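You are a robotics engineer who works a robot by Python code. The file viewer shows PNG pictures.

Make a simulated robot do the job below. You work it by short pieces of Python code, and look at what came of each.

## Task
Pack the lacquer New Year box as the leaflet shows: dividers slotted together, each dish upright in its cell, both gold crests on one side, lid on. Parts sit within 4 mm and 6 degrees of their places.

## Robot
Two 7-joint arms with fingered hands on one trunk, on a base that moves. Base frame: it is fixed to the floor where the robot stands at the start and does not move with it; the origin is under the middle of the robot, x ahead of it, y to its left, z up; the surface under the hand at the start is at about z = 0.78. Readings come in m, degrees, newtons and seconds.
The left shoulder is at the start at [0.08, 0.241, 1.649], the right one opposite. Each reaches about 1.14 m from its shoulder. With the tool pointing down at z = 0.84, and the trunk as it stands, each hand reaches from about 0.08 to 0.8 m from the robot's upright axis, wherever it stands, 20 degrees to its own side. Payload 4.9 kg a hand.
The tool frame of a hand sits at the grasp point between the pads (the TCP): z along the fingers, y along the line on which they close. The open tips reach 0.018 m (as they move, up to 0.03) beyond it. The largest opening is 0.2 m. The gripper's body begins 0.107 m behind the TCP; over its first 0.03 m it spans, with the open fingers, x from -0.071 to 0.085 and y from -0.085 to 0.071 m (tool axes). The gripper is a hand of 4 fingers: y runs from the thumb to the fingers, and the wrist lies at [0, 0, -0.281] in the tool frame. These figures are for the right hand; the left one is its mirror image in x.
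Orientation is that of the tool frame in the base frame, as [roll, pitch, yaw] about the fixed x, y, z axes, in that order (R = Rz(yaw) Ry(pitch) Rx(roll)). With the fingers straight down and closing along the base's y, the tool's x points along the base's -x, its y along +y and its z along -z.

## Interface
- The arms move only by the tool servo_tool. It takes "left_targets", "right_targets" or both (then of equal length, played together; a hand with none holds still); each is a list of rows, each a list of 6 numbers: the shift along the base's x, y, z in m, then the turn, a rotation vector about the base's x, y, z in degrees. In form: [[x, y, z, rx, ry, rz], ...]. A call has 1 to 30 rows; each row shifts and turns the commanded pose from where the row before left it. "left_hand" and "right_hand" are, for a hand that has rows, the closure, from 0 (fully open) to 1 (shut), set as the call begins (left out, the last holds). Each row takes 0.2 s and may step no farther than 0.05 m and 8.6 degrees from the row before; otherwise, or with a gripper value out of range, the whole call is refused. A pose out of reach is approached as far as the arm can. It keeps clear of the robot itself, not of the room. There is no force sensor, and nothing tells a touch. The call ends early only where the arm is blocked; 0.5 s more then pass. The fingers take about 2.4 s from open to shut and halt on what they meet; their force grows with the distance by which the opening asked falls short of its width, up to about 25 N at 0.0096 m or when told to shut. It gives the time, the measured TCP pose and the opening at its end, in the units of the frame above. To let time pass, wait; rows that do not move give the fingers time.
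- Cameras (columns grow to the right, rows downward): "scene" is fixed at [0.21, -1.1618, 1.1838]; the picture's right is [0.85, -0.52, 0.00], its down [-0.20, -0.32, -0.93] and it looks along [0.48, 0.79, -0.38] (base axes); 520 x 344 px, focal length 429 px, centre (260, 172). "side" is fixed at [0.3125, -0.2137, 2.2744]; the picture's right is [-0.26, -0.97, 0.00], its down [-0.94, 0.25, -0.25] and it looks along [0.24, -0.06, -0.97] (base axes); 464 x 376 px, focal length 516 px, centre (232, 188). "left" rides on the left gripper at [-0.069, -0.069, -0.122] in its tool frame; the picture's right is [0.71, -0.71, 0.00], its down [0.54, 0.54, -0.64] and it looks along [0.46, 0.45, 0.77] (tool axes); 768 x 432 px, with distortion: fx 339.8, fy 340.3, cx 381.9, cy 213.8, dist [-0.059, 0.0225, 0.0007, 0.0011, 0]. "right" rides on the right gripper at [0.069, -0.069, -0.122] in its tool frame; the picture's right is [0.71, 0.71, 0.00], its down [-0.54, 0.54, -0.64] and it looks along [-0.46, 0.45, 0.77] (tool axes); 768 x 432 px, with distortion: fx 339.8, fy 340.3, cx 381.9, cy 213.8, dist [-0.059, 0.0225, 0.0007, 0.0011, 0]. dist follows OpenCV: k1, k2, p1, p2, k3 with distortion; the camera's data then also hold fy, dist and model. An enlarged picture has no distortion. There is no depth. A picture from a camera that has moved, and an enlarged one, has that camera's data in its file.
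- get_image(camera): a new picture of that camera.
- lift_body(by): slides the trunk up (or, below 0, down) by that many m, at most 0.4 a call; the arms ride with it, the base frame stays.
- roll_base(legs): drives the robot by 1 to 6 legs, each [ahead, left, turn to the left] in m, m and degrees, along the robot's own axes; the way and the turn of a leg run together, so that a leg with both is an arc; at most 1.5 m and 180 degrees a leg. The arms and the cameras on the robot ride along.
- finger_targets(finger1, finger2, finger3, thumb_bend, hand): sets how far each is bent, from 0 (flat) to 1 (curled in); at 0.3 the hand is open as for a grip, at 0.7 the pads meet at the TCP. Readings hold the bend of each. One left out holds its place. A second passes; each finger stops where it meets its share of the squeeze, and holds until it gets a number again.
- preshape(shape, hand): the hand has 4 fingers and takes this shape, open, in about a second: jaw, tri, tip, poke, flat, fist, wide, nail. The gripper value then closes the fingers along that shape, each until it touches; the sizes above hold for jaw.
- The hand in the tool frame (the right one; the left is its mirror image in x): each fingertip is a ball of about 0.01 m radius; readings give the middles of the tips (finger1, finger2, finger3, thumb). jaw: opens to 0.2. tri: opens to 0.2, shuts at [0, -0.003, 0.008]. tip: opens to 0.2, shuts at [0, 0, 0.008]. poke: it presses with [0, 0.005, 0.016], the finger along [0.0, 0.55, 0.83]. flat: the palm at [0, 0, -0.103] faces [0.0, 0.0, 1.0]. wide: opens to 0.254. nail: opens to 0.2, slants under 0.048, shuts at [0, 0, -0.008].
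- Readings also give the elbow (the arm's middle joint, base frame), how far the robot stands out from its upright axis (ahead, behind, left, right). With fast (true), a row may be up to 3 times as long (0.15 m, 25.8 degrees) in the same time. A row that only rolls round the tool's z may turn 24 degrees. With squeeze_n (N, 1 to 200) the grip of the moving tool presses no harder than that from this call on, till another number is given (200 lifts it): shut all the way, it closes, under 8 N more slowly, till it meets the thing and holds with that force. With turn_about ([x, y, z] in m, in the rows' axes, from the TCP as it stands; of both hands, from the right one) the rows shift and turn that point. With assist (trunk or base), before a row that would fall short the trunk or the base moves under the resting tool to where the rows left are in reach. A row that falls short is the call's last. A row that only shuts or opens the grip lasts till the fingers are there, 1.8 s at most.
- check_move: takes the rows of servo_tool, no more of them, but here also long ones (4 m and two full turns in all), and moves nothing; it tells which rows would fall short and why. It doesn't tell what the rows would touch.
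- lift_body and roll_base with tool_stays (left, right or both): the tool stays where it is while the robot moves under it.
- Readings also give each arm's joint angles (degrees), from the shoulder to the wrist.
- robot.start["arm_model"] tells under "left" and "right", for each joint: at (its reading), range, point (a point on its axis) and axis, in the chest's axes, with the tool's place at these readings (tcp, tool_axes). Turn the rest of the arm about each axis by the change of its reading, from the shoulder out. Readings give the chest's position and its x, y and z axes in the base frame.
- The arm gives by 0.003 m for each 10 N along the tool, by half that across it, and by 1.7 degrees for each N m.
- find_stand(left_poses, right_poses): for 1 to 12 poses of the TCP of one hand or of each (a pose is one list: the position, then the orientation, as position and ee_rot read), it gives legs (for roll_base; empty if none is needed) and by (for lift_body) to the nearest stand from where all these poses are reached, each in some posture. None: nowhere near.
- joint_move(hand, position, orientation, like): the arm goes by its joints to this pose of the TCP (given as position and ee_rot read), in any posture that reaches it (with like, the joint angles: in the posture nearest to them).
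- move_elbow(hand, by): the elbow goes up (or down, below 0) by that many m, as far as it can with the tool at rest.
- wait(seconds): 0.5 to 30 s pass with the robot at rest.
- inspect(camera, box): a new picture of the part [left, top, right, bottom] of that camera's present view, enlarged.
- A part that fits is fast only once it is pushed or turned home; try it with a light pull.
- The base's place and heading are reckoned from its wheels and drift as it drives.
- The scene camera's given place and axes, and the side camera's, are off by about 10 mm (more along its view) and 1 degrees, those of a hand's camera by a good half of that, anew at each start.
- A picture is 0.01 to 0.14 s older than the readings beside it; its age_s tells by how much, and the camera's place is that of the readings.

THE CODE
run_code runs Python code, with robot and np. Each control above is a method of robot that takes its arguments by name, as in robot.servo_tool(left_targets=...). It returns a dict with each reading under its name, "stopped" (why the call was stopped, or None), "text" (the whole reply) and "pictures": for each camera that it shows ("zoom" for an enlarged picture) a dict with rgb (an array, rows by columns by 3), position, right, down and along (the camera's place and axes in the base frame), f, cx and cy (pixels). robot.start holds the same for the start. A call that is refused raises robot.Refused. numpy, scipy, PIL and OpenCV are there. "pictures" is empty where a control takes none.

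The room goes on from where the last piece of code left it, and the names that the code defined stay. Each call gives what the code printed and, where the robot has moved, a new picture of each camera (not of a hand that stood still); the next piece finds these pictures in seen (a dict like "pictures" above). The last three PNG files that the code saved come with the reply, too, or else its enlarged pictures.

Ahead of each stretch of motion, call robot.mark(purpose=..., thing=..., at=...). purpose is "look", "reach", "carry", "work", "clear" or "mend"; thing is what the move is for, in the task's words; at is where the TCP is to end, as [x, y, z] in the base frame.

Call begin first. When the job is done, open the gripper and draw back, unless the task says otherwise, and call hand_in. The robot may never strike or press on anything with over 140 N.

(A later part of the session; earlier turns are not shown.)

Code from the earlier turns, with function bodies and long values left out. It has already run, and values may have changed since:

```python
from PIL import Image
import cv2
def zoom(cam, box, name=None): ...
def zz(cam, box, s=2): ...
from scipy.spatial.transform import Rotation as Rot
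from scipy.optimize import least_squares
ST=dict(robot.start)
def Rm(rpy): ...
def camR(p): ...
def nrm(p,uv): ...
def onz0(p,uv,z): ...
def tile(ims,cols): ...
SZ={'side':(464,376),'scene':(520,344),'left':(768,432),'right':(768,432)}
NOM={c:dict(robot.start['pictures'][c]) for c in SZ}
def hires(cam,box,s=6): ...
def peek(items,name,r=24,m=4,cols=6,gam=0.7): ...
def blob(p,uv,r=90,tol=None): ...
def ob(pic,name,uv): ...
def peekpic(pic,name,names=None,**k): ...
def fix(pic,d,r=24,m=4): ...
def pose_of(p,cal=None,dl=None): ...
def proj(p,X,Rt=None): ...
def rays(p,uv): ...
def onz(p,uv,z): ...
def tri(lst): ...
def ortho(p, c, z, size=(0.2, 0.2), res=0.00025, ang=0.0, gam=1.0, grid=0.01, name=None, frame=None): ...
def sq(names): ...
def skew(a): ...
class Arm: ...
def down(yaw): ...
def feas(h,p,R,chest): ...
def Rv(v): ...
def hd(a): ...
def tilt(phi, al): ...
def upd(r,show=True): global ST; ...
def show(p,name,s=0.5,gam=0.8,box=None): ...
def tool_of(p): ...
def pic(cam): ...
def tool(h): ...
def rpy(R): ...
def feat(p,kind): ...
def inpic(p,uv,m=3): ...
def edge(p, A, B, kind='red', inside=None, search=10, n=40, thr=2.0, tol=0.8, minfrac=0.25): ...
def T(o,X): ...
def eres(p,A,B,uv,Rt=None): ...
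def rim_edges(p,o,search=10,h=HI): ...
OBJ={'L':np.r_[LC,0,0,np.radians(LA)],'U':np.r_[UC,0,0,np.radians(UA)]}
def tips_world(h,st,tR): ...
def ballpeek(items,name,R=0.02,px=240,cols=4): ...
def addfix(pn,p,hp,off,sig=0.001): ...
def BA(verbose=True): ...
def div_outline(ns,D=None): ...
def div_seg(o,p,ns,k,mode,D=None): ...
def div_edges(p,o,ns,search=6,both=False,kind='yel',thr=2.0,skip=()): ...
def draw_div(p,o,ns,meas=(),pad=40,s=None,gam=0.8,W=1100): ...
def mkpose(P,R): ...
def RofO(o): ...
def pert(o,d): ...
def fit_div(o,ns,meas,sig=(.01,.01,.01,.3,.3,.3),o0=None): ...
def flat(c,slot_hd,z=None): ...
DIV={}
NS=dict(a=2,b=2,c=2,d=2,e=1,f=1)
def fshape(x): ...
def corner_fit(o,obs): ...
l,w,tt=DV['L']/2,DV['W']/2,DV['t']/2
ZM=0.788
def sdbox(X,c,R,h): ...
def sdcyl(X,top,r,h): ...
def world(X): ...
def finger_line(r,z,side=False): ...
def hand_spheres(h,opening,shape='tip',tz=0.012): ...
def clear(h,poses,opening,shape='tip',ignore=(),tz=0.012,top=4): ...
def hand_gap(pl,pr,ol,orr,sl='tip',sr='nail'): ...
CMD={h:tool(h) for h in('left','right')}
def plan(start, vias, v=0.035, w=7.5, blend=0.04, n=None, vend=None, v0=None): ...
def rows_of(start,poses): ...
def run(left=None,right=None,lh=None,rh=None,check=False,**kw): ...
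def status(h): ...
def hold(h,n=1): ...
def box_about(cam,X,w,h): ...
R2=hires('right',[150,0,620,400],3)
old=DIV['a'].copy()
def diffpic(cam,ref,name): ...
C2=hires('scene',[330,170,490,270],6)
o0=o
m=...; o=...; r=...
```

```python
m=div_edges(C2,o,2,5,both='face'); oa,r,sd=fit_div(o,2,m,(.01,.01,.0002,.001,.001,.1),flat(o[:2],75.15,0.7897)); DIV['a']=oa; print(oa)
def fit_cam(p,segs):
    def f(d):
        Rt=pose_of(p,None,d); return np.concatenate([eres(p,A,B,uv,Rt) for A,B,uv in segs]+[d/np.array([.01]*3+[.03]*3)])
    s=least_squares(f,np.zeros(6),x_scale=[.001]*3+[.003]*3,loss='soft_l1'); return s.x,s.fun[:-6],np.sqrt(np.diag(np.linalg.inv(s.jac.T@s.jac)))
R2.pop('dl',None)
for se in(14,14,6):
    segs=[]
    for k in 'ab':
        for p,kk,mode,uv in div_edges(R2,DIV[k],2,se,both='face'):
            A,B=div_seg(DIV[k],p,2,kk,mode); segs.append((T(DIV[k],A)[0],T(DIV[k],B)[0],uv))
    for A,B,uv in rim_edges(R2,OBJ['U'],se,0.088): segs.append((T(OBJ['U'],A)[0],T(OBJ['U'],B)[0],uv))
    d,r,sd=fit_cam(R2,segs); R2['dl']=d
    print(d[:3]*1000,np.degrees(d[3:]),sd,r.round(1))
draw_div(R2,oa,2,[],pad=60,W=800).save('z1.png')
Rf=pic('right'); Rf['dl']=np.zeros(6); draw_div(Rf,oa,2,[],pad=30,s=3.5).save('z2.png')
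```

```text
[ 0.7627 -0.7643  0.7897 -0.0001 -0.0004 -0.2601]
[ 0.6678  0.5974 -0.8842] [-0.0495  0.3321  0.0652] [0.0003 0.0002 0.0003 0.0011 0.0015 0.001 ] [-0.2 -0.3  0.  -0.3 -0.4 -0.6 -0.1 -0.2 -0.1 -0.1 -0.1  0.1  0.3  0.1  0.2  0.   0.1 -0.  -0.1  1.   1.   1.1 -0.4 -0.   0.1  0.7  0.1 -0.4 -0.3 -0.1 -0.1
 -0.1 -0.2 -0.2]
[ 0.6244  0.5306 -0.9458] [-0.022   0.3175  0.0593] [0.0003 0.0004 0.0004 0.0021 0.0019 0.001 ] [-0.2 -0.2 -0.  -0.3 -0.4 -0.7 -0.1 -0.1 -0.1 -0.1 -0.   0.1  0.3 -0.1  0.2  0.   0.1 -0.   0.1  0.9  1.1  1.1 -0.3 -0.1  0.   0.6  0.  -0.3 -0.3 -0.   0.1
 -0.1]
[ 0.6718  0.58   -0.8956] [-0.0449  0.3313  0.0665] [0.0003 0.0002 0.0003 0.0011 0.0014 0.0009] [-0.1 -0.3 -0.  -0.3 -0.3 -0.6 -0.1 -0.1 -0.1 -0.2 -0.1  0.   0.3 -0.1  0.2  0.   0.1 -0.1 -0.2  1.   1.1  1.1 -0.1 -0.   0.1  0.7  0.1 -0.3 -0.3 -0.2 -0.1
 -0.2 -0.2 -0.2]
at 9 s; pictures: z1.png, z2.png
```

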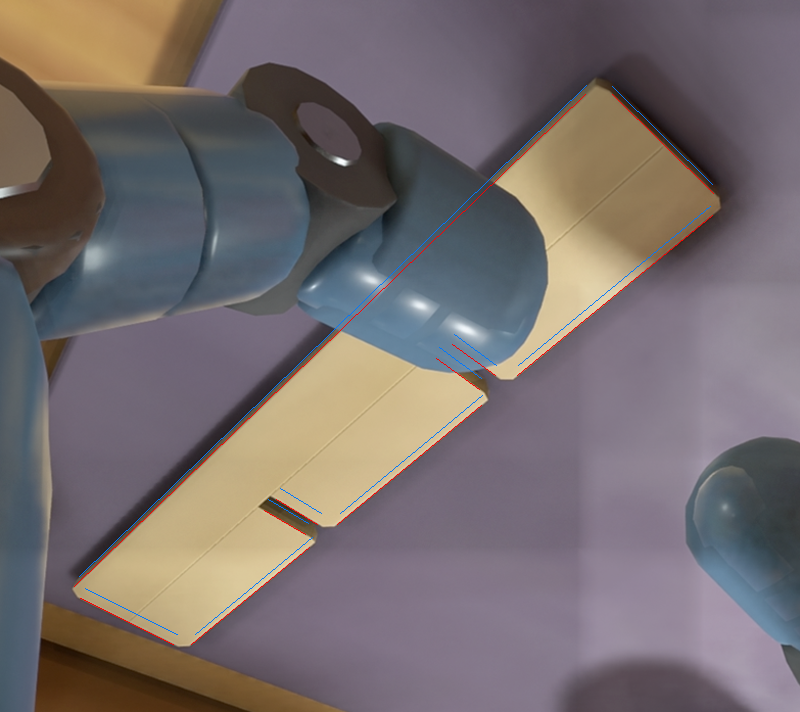

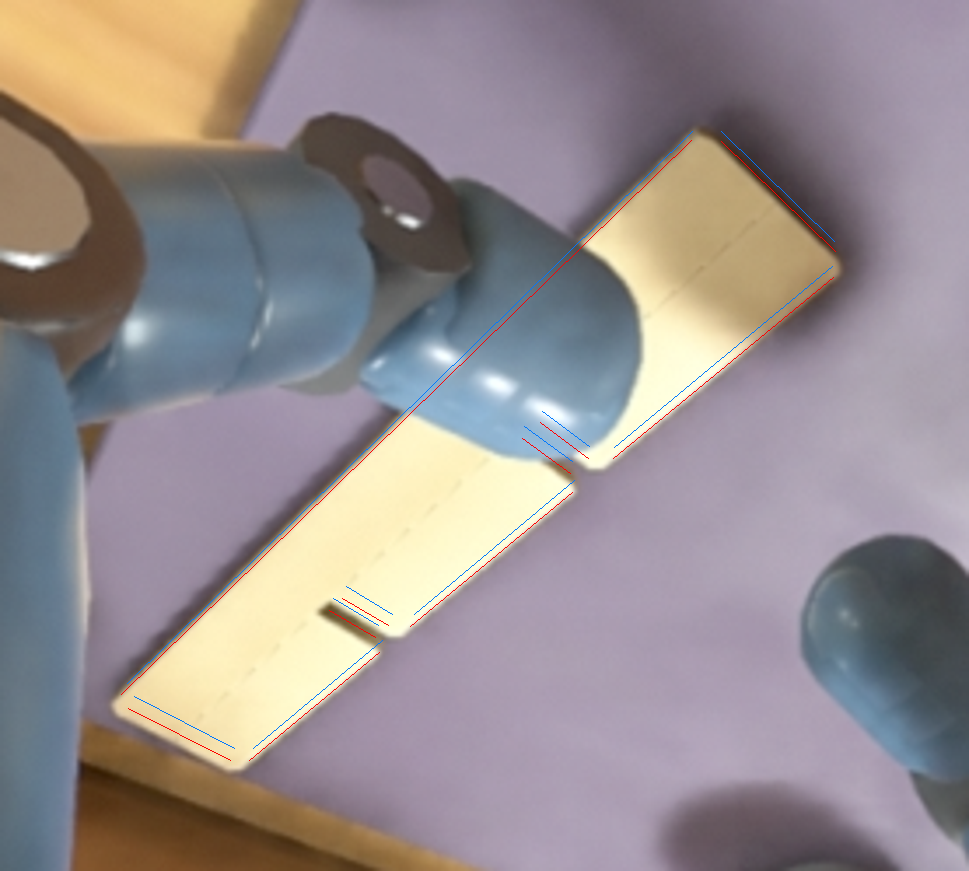

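```python
def true_tool(p):
    # tool pose implied by a localised hand picture
    t,R=tool_of(p); d=p.get('dl',np.zeros(6)); Rd=Rot.from_rotvec(d[3:]).as_matrix(); c=np.array(p['position'])
    return c+d[:3]+Rd@(t-c),Rd@R
tt_,Rt_=true_tool(R2); off=tt_-CMD['right'][0]; print(off*1000)
pa=T(DIV['a'],[-0.042,0,0])[0]; ya=75.1
g=np.r_[pa[:2],ZM+0.001]-off
robot.mark(purpose='reach',thing='first divider',at=g.tolist())
tr=plan(CMD['right'],[(g+[0,0,0.022],down(ya)),(g,down(ya))],blend=0.012,v=0.015,vend=0.001)
print(len(tr),clear('right',tr,0.04,'nail',tz=-0.008))
r=run(right=tr)
C3=hires('scene',box_about('scene',g+[0,0,0.01],130,80),6); show(C3,'z1.png',1.4,0.7)
R3=hires('right',[200,60,560,330],3); show(R3,'z2.png',0.9)
```

```text
[0.8093 0.1132 1.7139]
5 [('mat', np.float64(-4.2), 'f1', 4), ('ledge', np.float64(13.5), 'f2', 3), ('U', np.float64(57.0), 'f0', 0), ('carrot', np.float64(67.5), 'f0', 0)]
right t=10.6 [ 0.7208 -0.753   0.7894] err mm [-0.5  0.6  2.1] deg [ 0.08 -0.04 -0.14] open 0.0398 q [30.7, 30.1, 8.4, 47.6, -4.2, -77.3, -112.0] chest z 1.5699
   tips [[0.141, 0.0001, -0.0085], [-0.0003, 0.0288, -0.0085], [-0.1458, -0.0003, -0.0123], [0.0002, -0.0296, -0.0079]] [0.0, 0.68, 0.0, 0.57]
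at 11 s; pictures: scene, right, side, z1.png, z2.png
```

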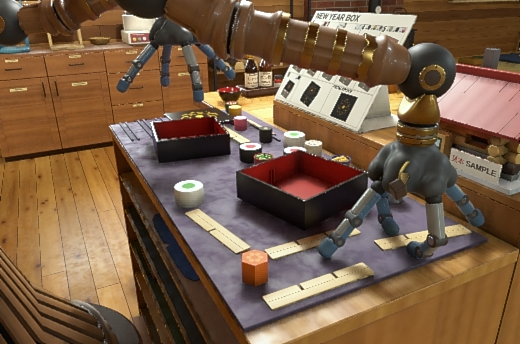

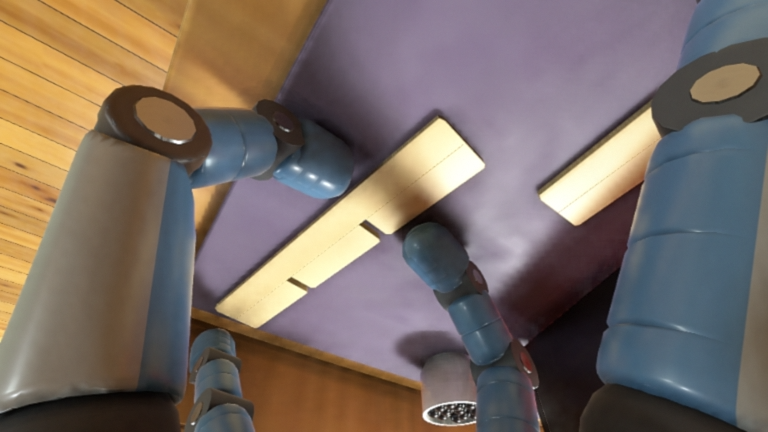

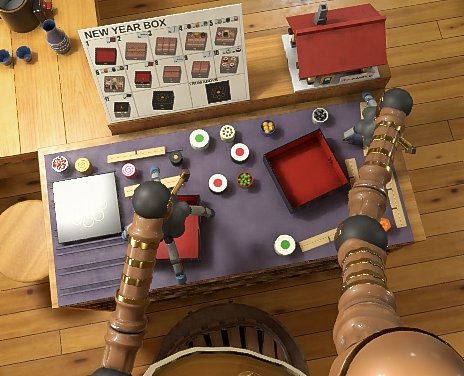

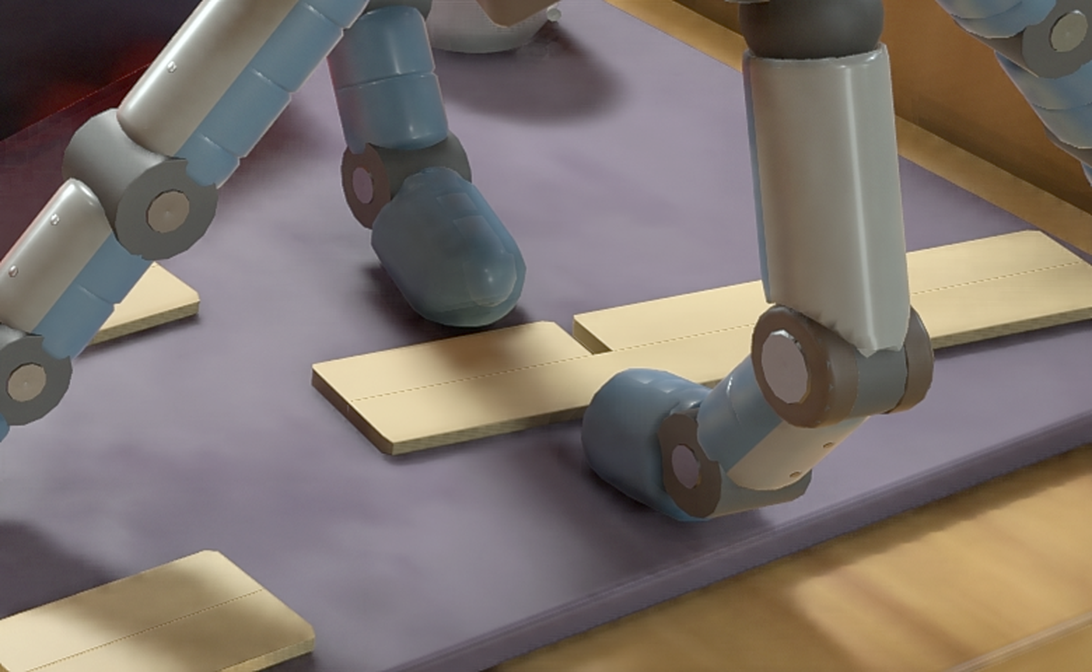

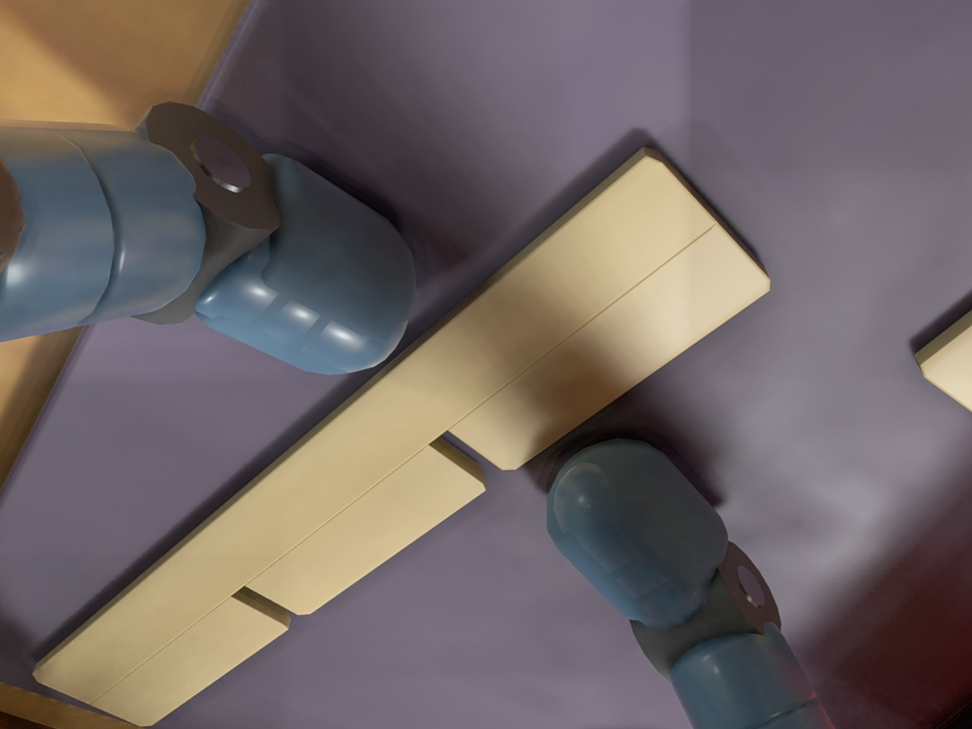

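```python
def localise(p,divs='',trays=(),ses=(14,6),verbose=True):
    p.pop('dl',None)
    for se in ses:
        segs=[]
        for k in divs:
            for _,kk,mode,uv in div_edges(p,DIV[k],NS[k],se,both='face'):
                A,B=div_seg(DIV[k],p,NS[k],kk,mode); segs.append((T(DIV[k],A)[0],T(DIV[k],B)[0],uv))
        for o in trays:
            for A,B,uv in rim_edges(p,OBJ[o],se,0.088): segs.append((T(OBJ[o],A)[0],T(OBJ[o],B)[0],uv))
        def f(d):
            Rt=pose_of(p,None,d); return np.concatenate([eres(p,A,B,uv,Rt) for A,B,uv in segs]+[d/np.array([.002]*3+[.004]*3)])
        s=least_squares(f,np.zeros(6),x_scale=[.001]*3+[.003]*3,loss='soft_l1'); p['dl']=s.x
    if verbose: print('dl',(s.x[:3]*1000).round(1),np.degrees(s.x[3:]).round(2),'n',len(segs),'res',np.abs(s.fun[:-6]).mean().round(2),np.abs(s.fun[:-6]).max().round(1))
    return true_tool(p)
t3,R3t=localise(R3,'ab'); print(t3,(t3-CMD['right'][0])*1000, np.degrees(Rot.from_matrix(R3t@CMD['right'][1].T).as_rotvec()))
a=R2['rgb'][180:180+810,150:150+1080].astype(float); b=R3['rgb'].astype(float)
Image.fromarray(np.dstack([a[...,2],b[...,2],b[...,2]]).astype(np.uint8)).save('z1.png')
```

```text
dl [ 1.3 -0.5  0.3] [-0.04  0.22  0.05] n 11 res 0.33 1.2
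[ 0.7216 -0.7535  0.7894] [0.3052 0.0995 2.0646] [ 0.0394  0.1812 -0.0923]
at 11 s; pictures: z1.png
```

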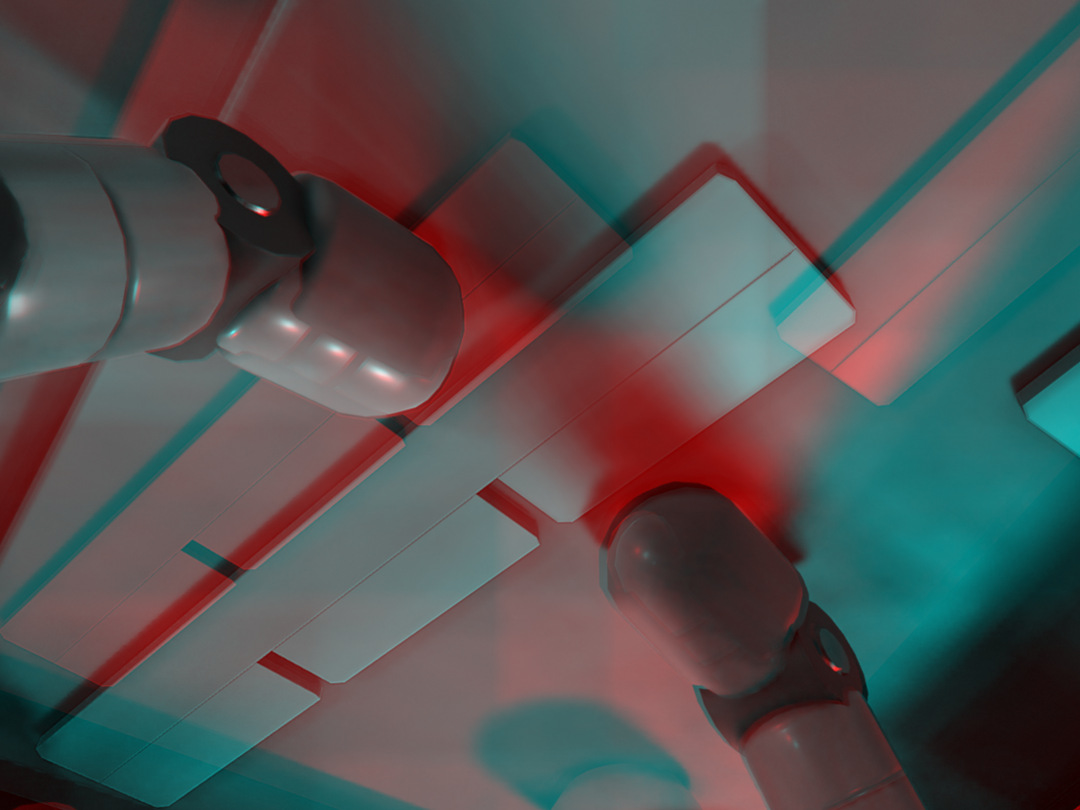

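```python
def shift(h,d,n=1):
    p,R=CMD[h]; return [(p+np.array(d)*(i+1)/n,R) for i in range(n)]
run(right=shift('right',[0,0,-0.0013]))
run(right=hold('right'),rh=1.0,squeeze_n=5)
robot.mark(purpose='carry',thing='first divider',at=[0.58,-0.32,0.93])
run(right=shift('right',[0,0,0.024],3))
C3=hires('scene',box_about('scene',CMD['right'][0]+[0.03,0,0.0],140,80),6); show(C3,'z1.png',1.4,0.7)
R3=hires('right',[180,60,560,340],3); show(R3,'z2.png',0.9)
```

```text
right t=11.3 [ 0.7195 -0.7535  0.7903] err mm [-1.8  0.1  4.4] deg [-0.15 -0.18 -0.16] open 0.0405 q [30.6, 30.0, 8.4, 47.6, -4.2, -77.1, -111.9] chest z 1.57
   tips [[0.1438, -0.0001, -0.0114], [-0.0003, 0.0288, -0.0085], [-0.1458, -0.0003, -0.0123], [0.0002, -0.0296, -0.0079]] [0.0, 0.68, 0.0, 0.57]
right t=12.0 [ 0.7198 -0.7532  0.7901] err mm [-1.5  0.4  4.1] deg [-0.06 -0.19 -0.14] open 0.0271 q [30.6, 30.1, 8.4, 47.6, -4.1, -77.1, -112.0] chest z 1.5699
   tips [[0.1429, -0.0001, -0.0102], [0.0001, 0.023, -0.0091], [-0.1458, -0.0003, -0.0123], [-0.0005, -0.0222, -0.009]] [0.0, 0.71, 0.0, 0.6]
right t=13.1 [ 0.7214 -0.7532  0.8109] err mm [0.1 0.3 0.9] deg [-0.02 -0.1  -0.09] open 0.0246 q [30.3, 28.8, 8.3, 52.8, -3.9, -81.1, -112.0] chest z 1.5699
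   tips [[0.1297, 0.0002, -0.0008], [0.0002, 0.0221, -0.0074], [-0.1265, 0.0, 0.0004], [-0.0003, -0.021, -0.0078]] [0.16, 0.71, 0.19, 0.6]
at 13 s; pictures: scene, right, side, z1.png, z2.png
```

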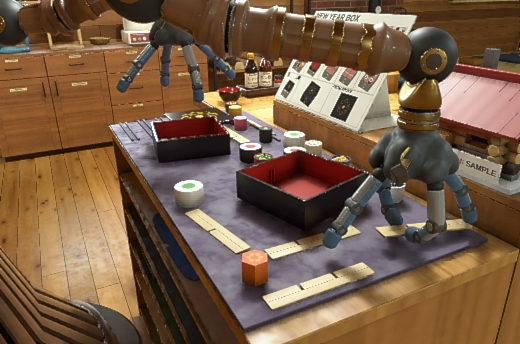

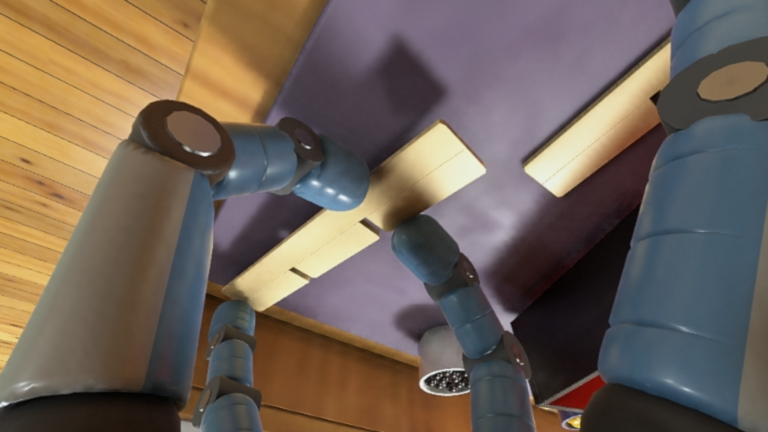

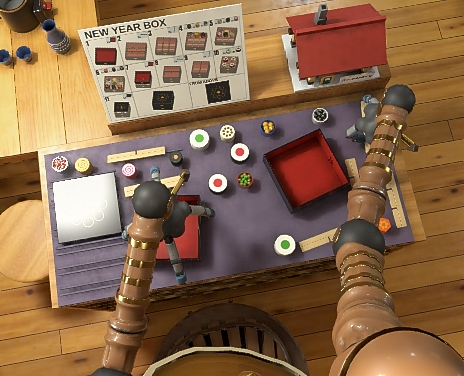

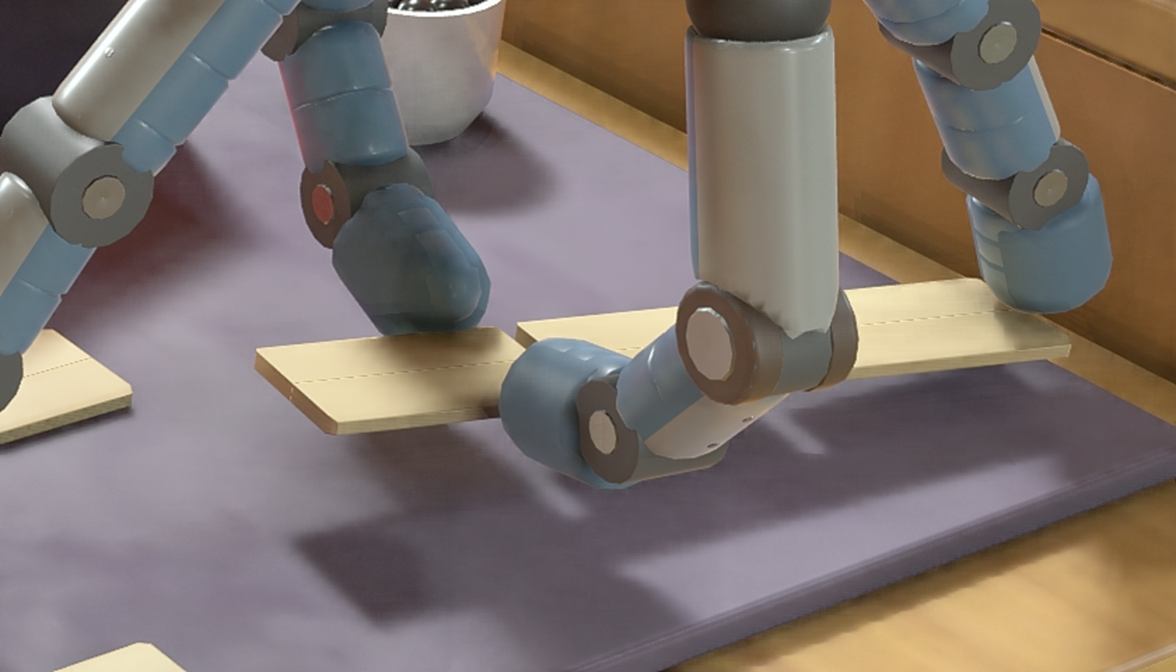

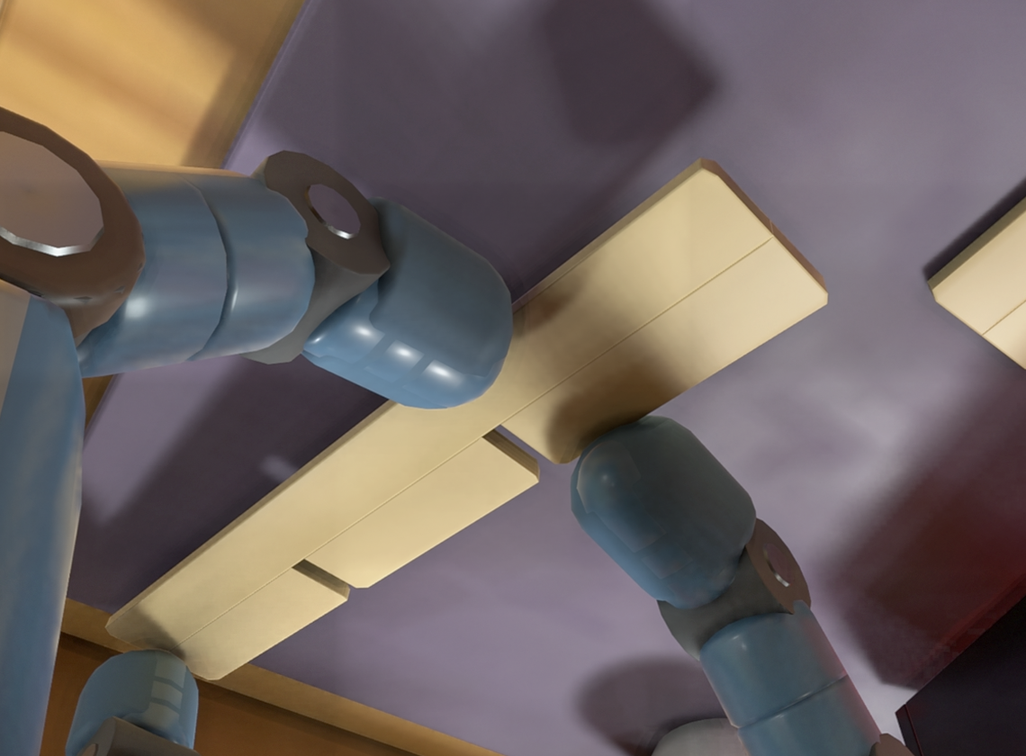

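```python
r=robot.get_image(camera='right'); print(r['text'])
o=DIV['a'].copy(); o[2]+=0.018
S=np.array([[-l+.0006,-w+.0006,tt],[-l+.0006,w-.0006,tt],[l-.0006,w-.0006,tt],[l-.0006,-w+.0006,tt]])
bx=box_about('scene',CMD['right'][0]+[0.03,0,0.0],140,80)
o,res=corner_fit(o,[(R3,S[0],np.array([700,160])/0.9),(R3,S[1],np.array([829,299])/0.9),(R3,S[2],np.array([215,680])/0.9),(R3,S[3],np.array([105,630])/0.9),(C3,S[0],np.array([334,425])/1.4),(C3,S[1],np.array([256,349])/1.4),(C3,S[3],np.array([1072,345])/1.4)])
R3['sig']=3
for se in(10,6):
    m=[e for p in(R3,C3) for e in div_edges(p,o,2,se,both='face')]; o,r,sd=fit_div(o,2,m)
print(o,[(e[0]['cam'],e[1],v.round(1).tolist()) for e,v in zip(m,r)])
def in_tool(o,tR):
    t,R=tR; return R.T@(o[:3]-t),R.T@RofO(o)
print(in_tool(o,tool_of(R3)))
```

```text
taken
[ 0.7622 -0.7644  0.8067  0.0823  0.0763 -0.2582] [('right', 0, [-0.5, 1.1]), ('right', 1, [2.2, -0.5]), ('right', 2, [0.6, -0.7]), ('right', 3, [-0.7, -0.2]), ('right', 4, [-0.0, 0.4]), ('right', 5, [0.4, 0.8]), ('right', 6, [0.5, -0.5]), ('right', 7, [0.6, -0.4]), ('right', 8, [0.8, -0.4]), ('right', 9, [0.7, -0.5]), ('scene', 0, [1.3, 0.4]), ('scene', 1, [-0.5, 1.0]), ('scene', 2, [4.2, -1.1]), ('scene', 3, [-0.3, 1.3]), ('scene', 4, [-0.2, -0.6]), ('scene', 5, [-0.8, -0.8]), ('scene', 6, [1.7, 0.0]), ('scene', 9, [-3.9, -3.5])]
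(array([-0.0423, -0.0003,  0.0043]), array([[-0.9961, -0.    , -0.0877],
       [ 0.0062,  0.9975, -0.071 ],
       [ 0.0875, -0.0713, -0.9936]]))
at 13 s; pictures: none, as the robot has not moved
```

```python
W=tips_world('right',ST,tool_of(R3))
C3=hires('scene',[310,160,500,270],6); Rn=hires('right',[150,60,560,400],3)
ballpeek([('r%d'%i,p,X) for p in(C3,Rn) for i,X in enumerate(W)],'z1.png',R=0.025)
show(C3,'z2.png',1,0.7)
print(robot.check_move(right_targets=[[0,0,0.001,0,0,0]])['text'])
```

```text
every row is in reach
right fingertips at the last pose, as now bent (base frame): [[0.595, -0.72, 0.813], [0.727, -0.733, 0.82], [0.844, -0.786, 0.813], [0.716, -0.774, 0.82]]
at 13 s; pictures: scene, side, z1.png, z2.png
```

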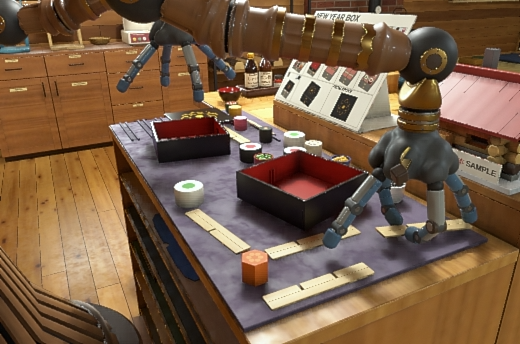

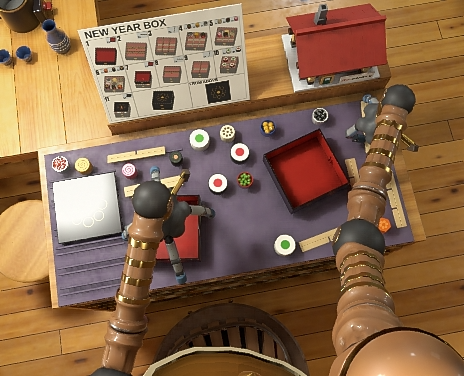

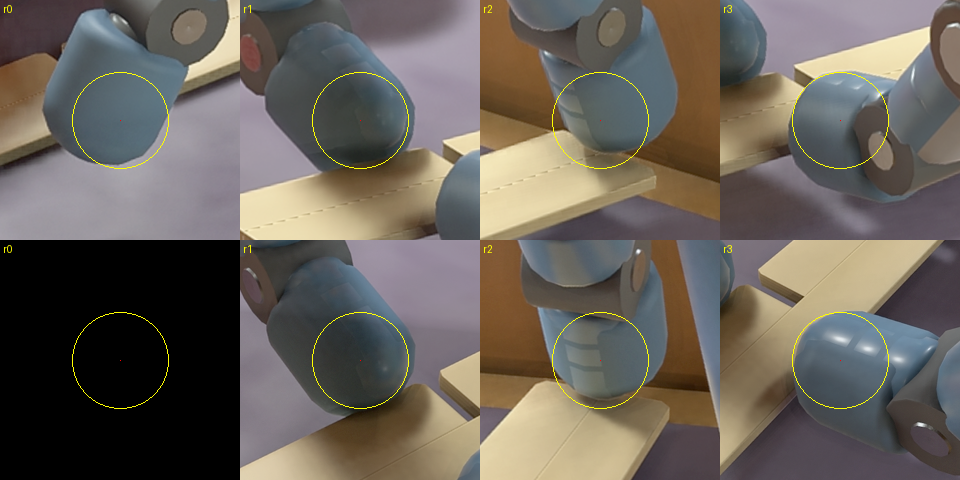

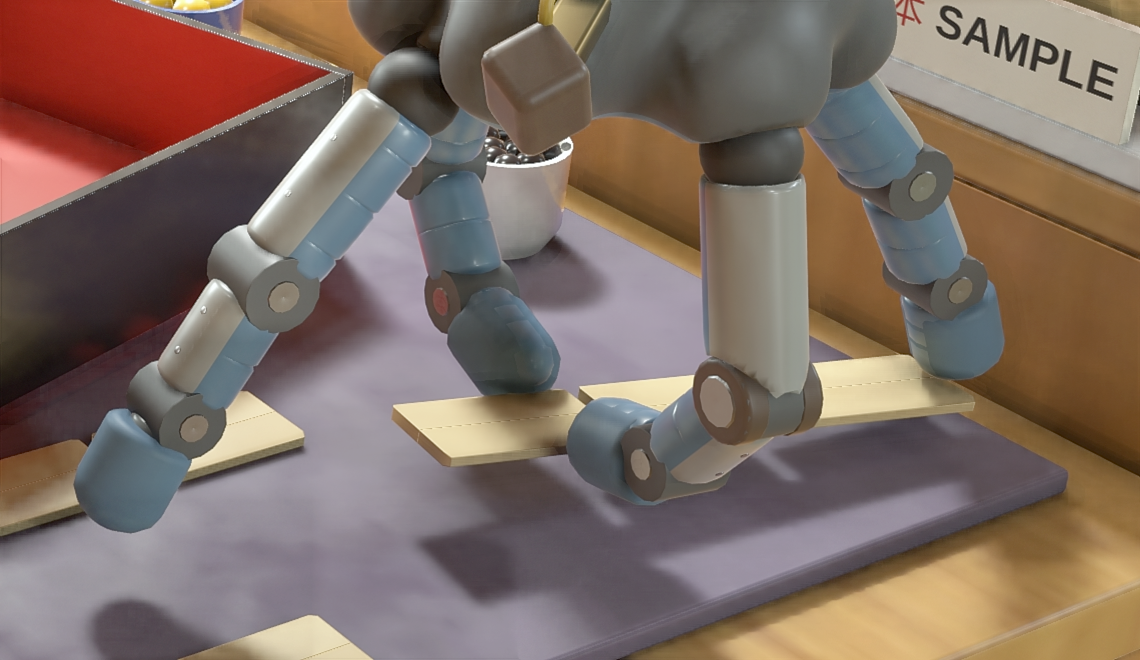

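```python
def hand_spheres(h,opening,shape='tip',tz=0.012):
    S=[]; lab=[]
    for i,dv in enumerate([(1,0),(0,1),(-1,0),(0,-1)]):
        r=opening/2+0.01
        if i%2==0 and shape in('tip','nail'): ln=finger_line(.144,-.011,True)
        elif i%2==0 and shape in('tipin','nailin'): ln=[(.055,-.107,.0135),(.099,-.058,.0145),(.12,-.022,.0125),(.128,0,.0125)]
        elif shape[:4]=='nail' and opening<0.05: ln=[(.055,-.107,.0135),(r+.045,-.046,.0145),(r+.024,-.012,.0125),(r+.001,-.008,.0105)]
        else: ln=finger_line(r,tz)
        ln=np.array(ln)
        for a,b in zip(ln[:-1],ln[1:]):
            for s in np.linspace(0,1,6):
                r,z,rad=a+(b-a)*s; S.append([dv[0]*r,dv[1]*r,z,rad]); lab.append('f%d'%i)
        S.append([dv[0]*.05,dv[1]*.05,-.125,.022]); lab.append('palm')
    sx=1 if h=='right' else -1
    S+=[[0,0,-.15,.047],[sx*.074,-.074,-.13,.018],[0,0,-.21,.04],[0,0,-.281,.05]]; lab+=['palm','cam','wrist','wrist']
    return np.array(S),lab
def take_pose(o,top=1,ysign=1,dx=0.,depth=0.010,back=0.):
    # top=+1: grip the slotted edge; -1: the plain edge. tool y = -ysign*plate z
    R=RofO(o); z=-top*R[:,1]; y=-ysign*R[:,2]
    return o[:3]+R[:,0]*dx+top*R[:,1]*(w-depth+0.008+back),np.c_[np.cross(y,z),y,z]
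def held(tR,g): return mkpose(tR[0]+tR[1]@g[0],tR[1]@g[1])
def tool_for(o,g): R=RofO(o)@g[1].T; return o[:3]-R@g[0],R
gA=in_tool(o,tool_of(R3))
phi,al=72,55
oh=mkpose([0.60,-0.33,0.935],tilt(phi,al)@RofO(flat([0,0],phi)))
PR=tool_for(oh,gA); PL=take_pose(oh,dx=0.003); PL0=take_pose(oh,dx=0.003,back=0.045)
print(PR[0],PL[0],hand_gap(PL,PR,0.035,0.025,'tip','nailin'),hand_gap(PL,PR,0.003,0.025,'tip','nailin'),hand_gap(PL0,PR,0.035,0.025,'tip','nailin'))
p0,R0c=CMD['right']
trR=plan(CMD['right'],[(p0+[-0.02,0.01,0.105],R0c),(PR[0]+[0.03,-0.12,0.005],tilt(phi,40)@down(phi)),PR],v=0.04,w=6,blend=0.06)
trL=plan(CMD['left'],[PL0],v=0.03,w=6,n=len(trR))
print(len(trR),len(trL),clear('right',trR,0.025,'nailin'),clear('left',trL,0.1,'tip'),min(hand_gap(a,b,0.06,0.025,'tip','nailin') for a,b in zip(trL,trR)))
run(left=trL,right=trR,check=True)
```

```text
[ 0.5595 -0.317   0.9358] [ 0.6052 -0.3238  0.9457] (np.float64(8.7), 'f0', 'f0') (np.float64(8.7), 'f0', 'f0') (np.float64(22.1), 'f3', 'f1')
17 17 [('mat', np.float64(20.0), 'f0', 0), ('ledge', np.float64(33.3), 'f2', 0), ('U', np.float64(54.0), 'f3', 11), ('house', np.float64(65.9), 'f2', 2)] [('L', np.float64(82.3), 'f1', 10), ('R1', np.float64(115.0), 'f1', 16), ('peas', np.float64(137.7), 'f1', 16), ('mat', np.float64(137.9), 'f1', 16)] (np.float64(4.6), 'f3', 'f1')
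every row is in reach
left fingertips at the last pose, as now bent (base frame): [[0.753, -0.337, 0.993], [0.64, -0.218, 0.912], [0.477, -0.247, 0.993], [0.583, -0.389, 1.039]]
right fingertips at the last pose, as now bent (base frame): [[0.439, -0.268, 0.931], [0.561, -0.309, 0.959], [0.677, -0.365, 0.944], [0.552, -0.335, 0.926]]
at 13 s; pictures: scene, side
```

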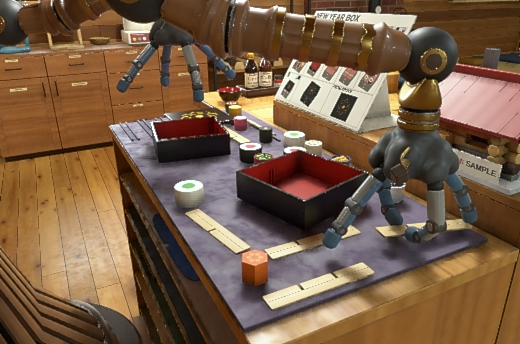

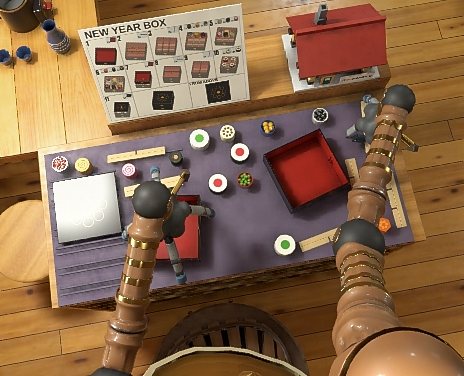

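```python
PL0=take_pose(oh,dx=0.005,back=0.055)
trR=plan(CMD['right'],[(p0+[-0.03,0.01,0.105],R0c),(PR[0]+[-0.02,-0.12,0.005],tilt(phi,40)@down(phi)),PR],v=0.04,w=6,blend=0.06)
trL=plan(CMD['left'],[PL0],v=0.03,w=6,n=len(trR))
print(len(trR),clear('right',trR,0.025,'nailin'),min(hand_gap(a,b,0.04,0.025,'tip','nailin') for a,b in zip(trL,trR)))
robot.mark(purpose='carry',thing='first divider',at=PR[0].tolist())
r=run(left=trL,right=trR,lh=0.85)
```

```text
18 [('mat', np.float64(19.2), 'f0', 0), ('ledge', np.float64(34.0), 'f2', 0), ('U', np.float64(56.2), 'f1', 0), ('house', np.float64(72.5), 'f2', 2)] (np.float64(21.8), 'f3', 'f1')
left t=17.8 [ 0.6166 -0.2945  0.9918] err mm [-0.2 -0.1  1.1] deg [-0.12 -0.04  0.22] open 0.0307 q [-22.4, 12.0, -5.0, 94.9, 36.0, -98.2, 107.6] chest z 1.5693
   tips [[-0.1448, 0.0001, -0.0128], [-0.0005, 0.0243, 0.0088], [0.1448, 0.0001, -0.0124], [0.0004, -0.0257, 0.0077]] [0.0, 0.64, 0.0, 0.64]
right t=17.8 [ 0.5596 -0.3167  0.9387] err mm [0.1 0.3 2.8] deg [ 0.02  0.23 -0.19] open 0.0246 q [21.7, -18.0, 2.5, 111.5, 51.8, -91.8, -90.5] chest z 1.5693
   tips [[0.1209, -0.0008, 0.0037], [0.0005, 0.0208, -0.0079], [-0.121, -0.0005, 0.0042], [-0.0003, -0.021, -0.0078]] [0.23, 0.71, 0.22, 0.6]
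at 18 s; pictures: scene, right, left, side
```

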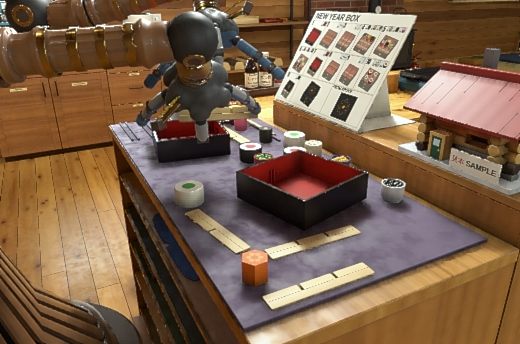

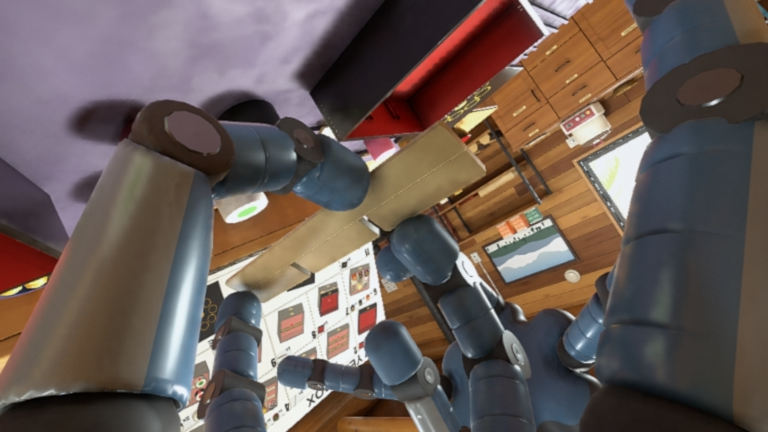

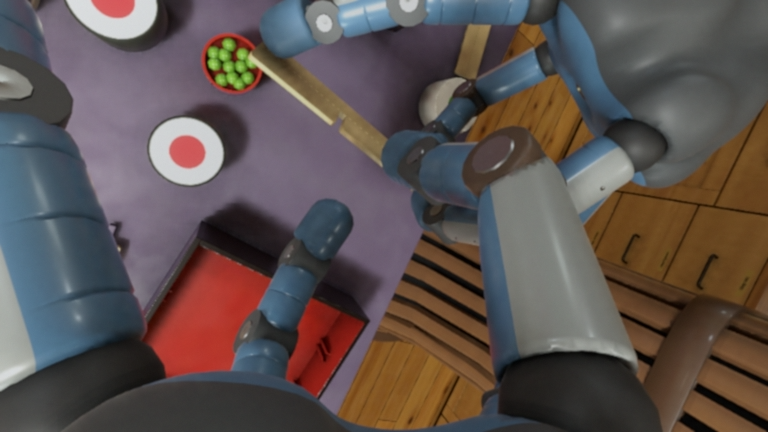

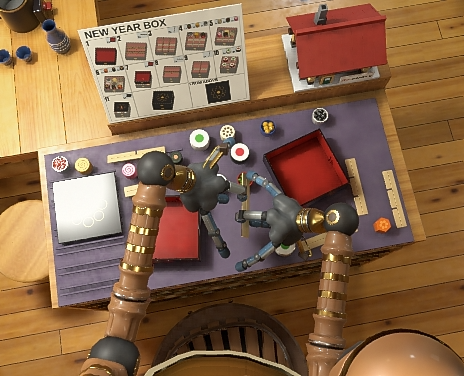

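```python
def hi_around(cam,o,s,pad=14):
    p=NOM[cam]|{'cam':cam} if cam in('side','scene') else pic(cam)
    P=T(o,np.array([[x,y,0] for x in np.linspace(-.09,.09,7) for y in(-.018,.018)])); Rc,t=pose_of(p); P=P[(P-t)@Rc[:,2]>0.03]
    q=dict(p); q['dist']=None; uv=proj(q,P); W,H=SZ[cam]
    x0,y0=np.clip(uv.min(0)-pad,0,[W-10,H-10]).astype(int); x1,y1=np.clip(uv.max(0)+pad,10,[W,H]).astype(int)
    return hires(cam,[int(x0),int(y0),int(x1),int(y1)],s)
o=held(tool('right'),gA)
Ra_=hi_around('right',o,3,25); La_=hi_around('left',o,3,25); Sa_=hi_around('side',o,6); Ca_=hi_around('scene',o,6)
tile([draw_div(p,o,2,[],pad=60,W=800) for p in(Ra_,La_)],2).save('z1.png')
tile([draw_div(p,o,2,[],pad=60,W=700) for p in(Sa_,Ca_)],2).save('z2.png')
```

```text
at 18 s; pictures: z1.png, z2.png
```

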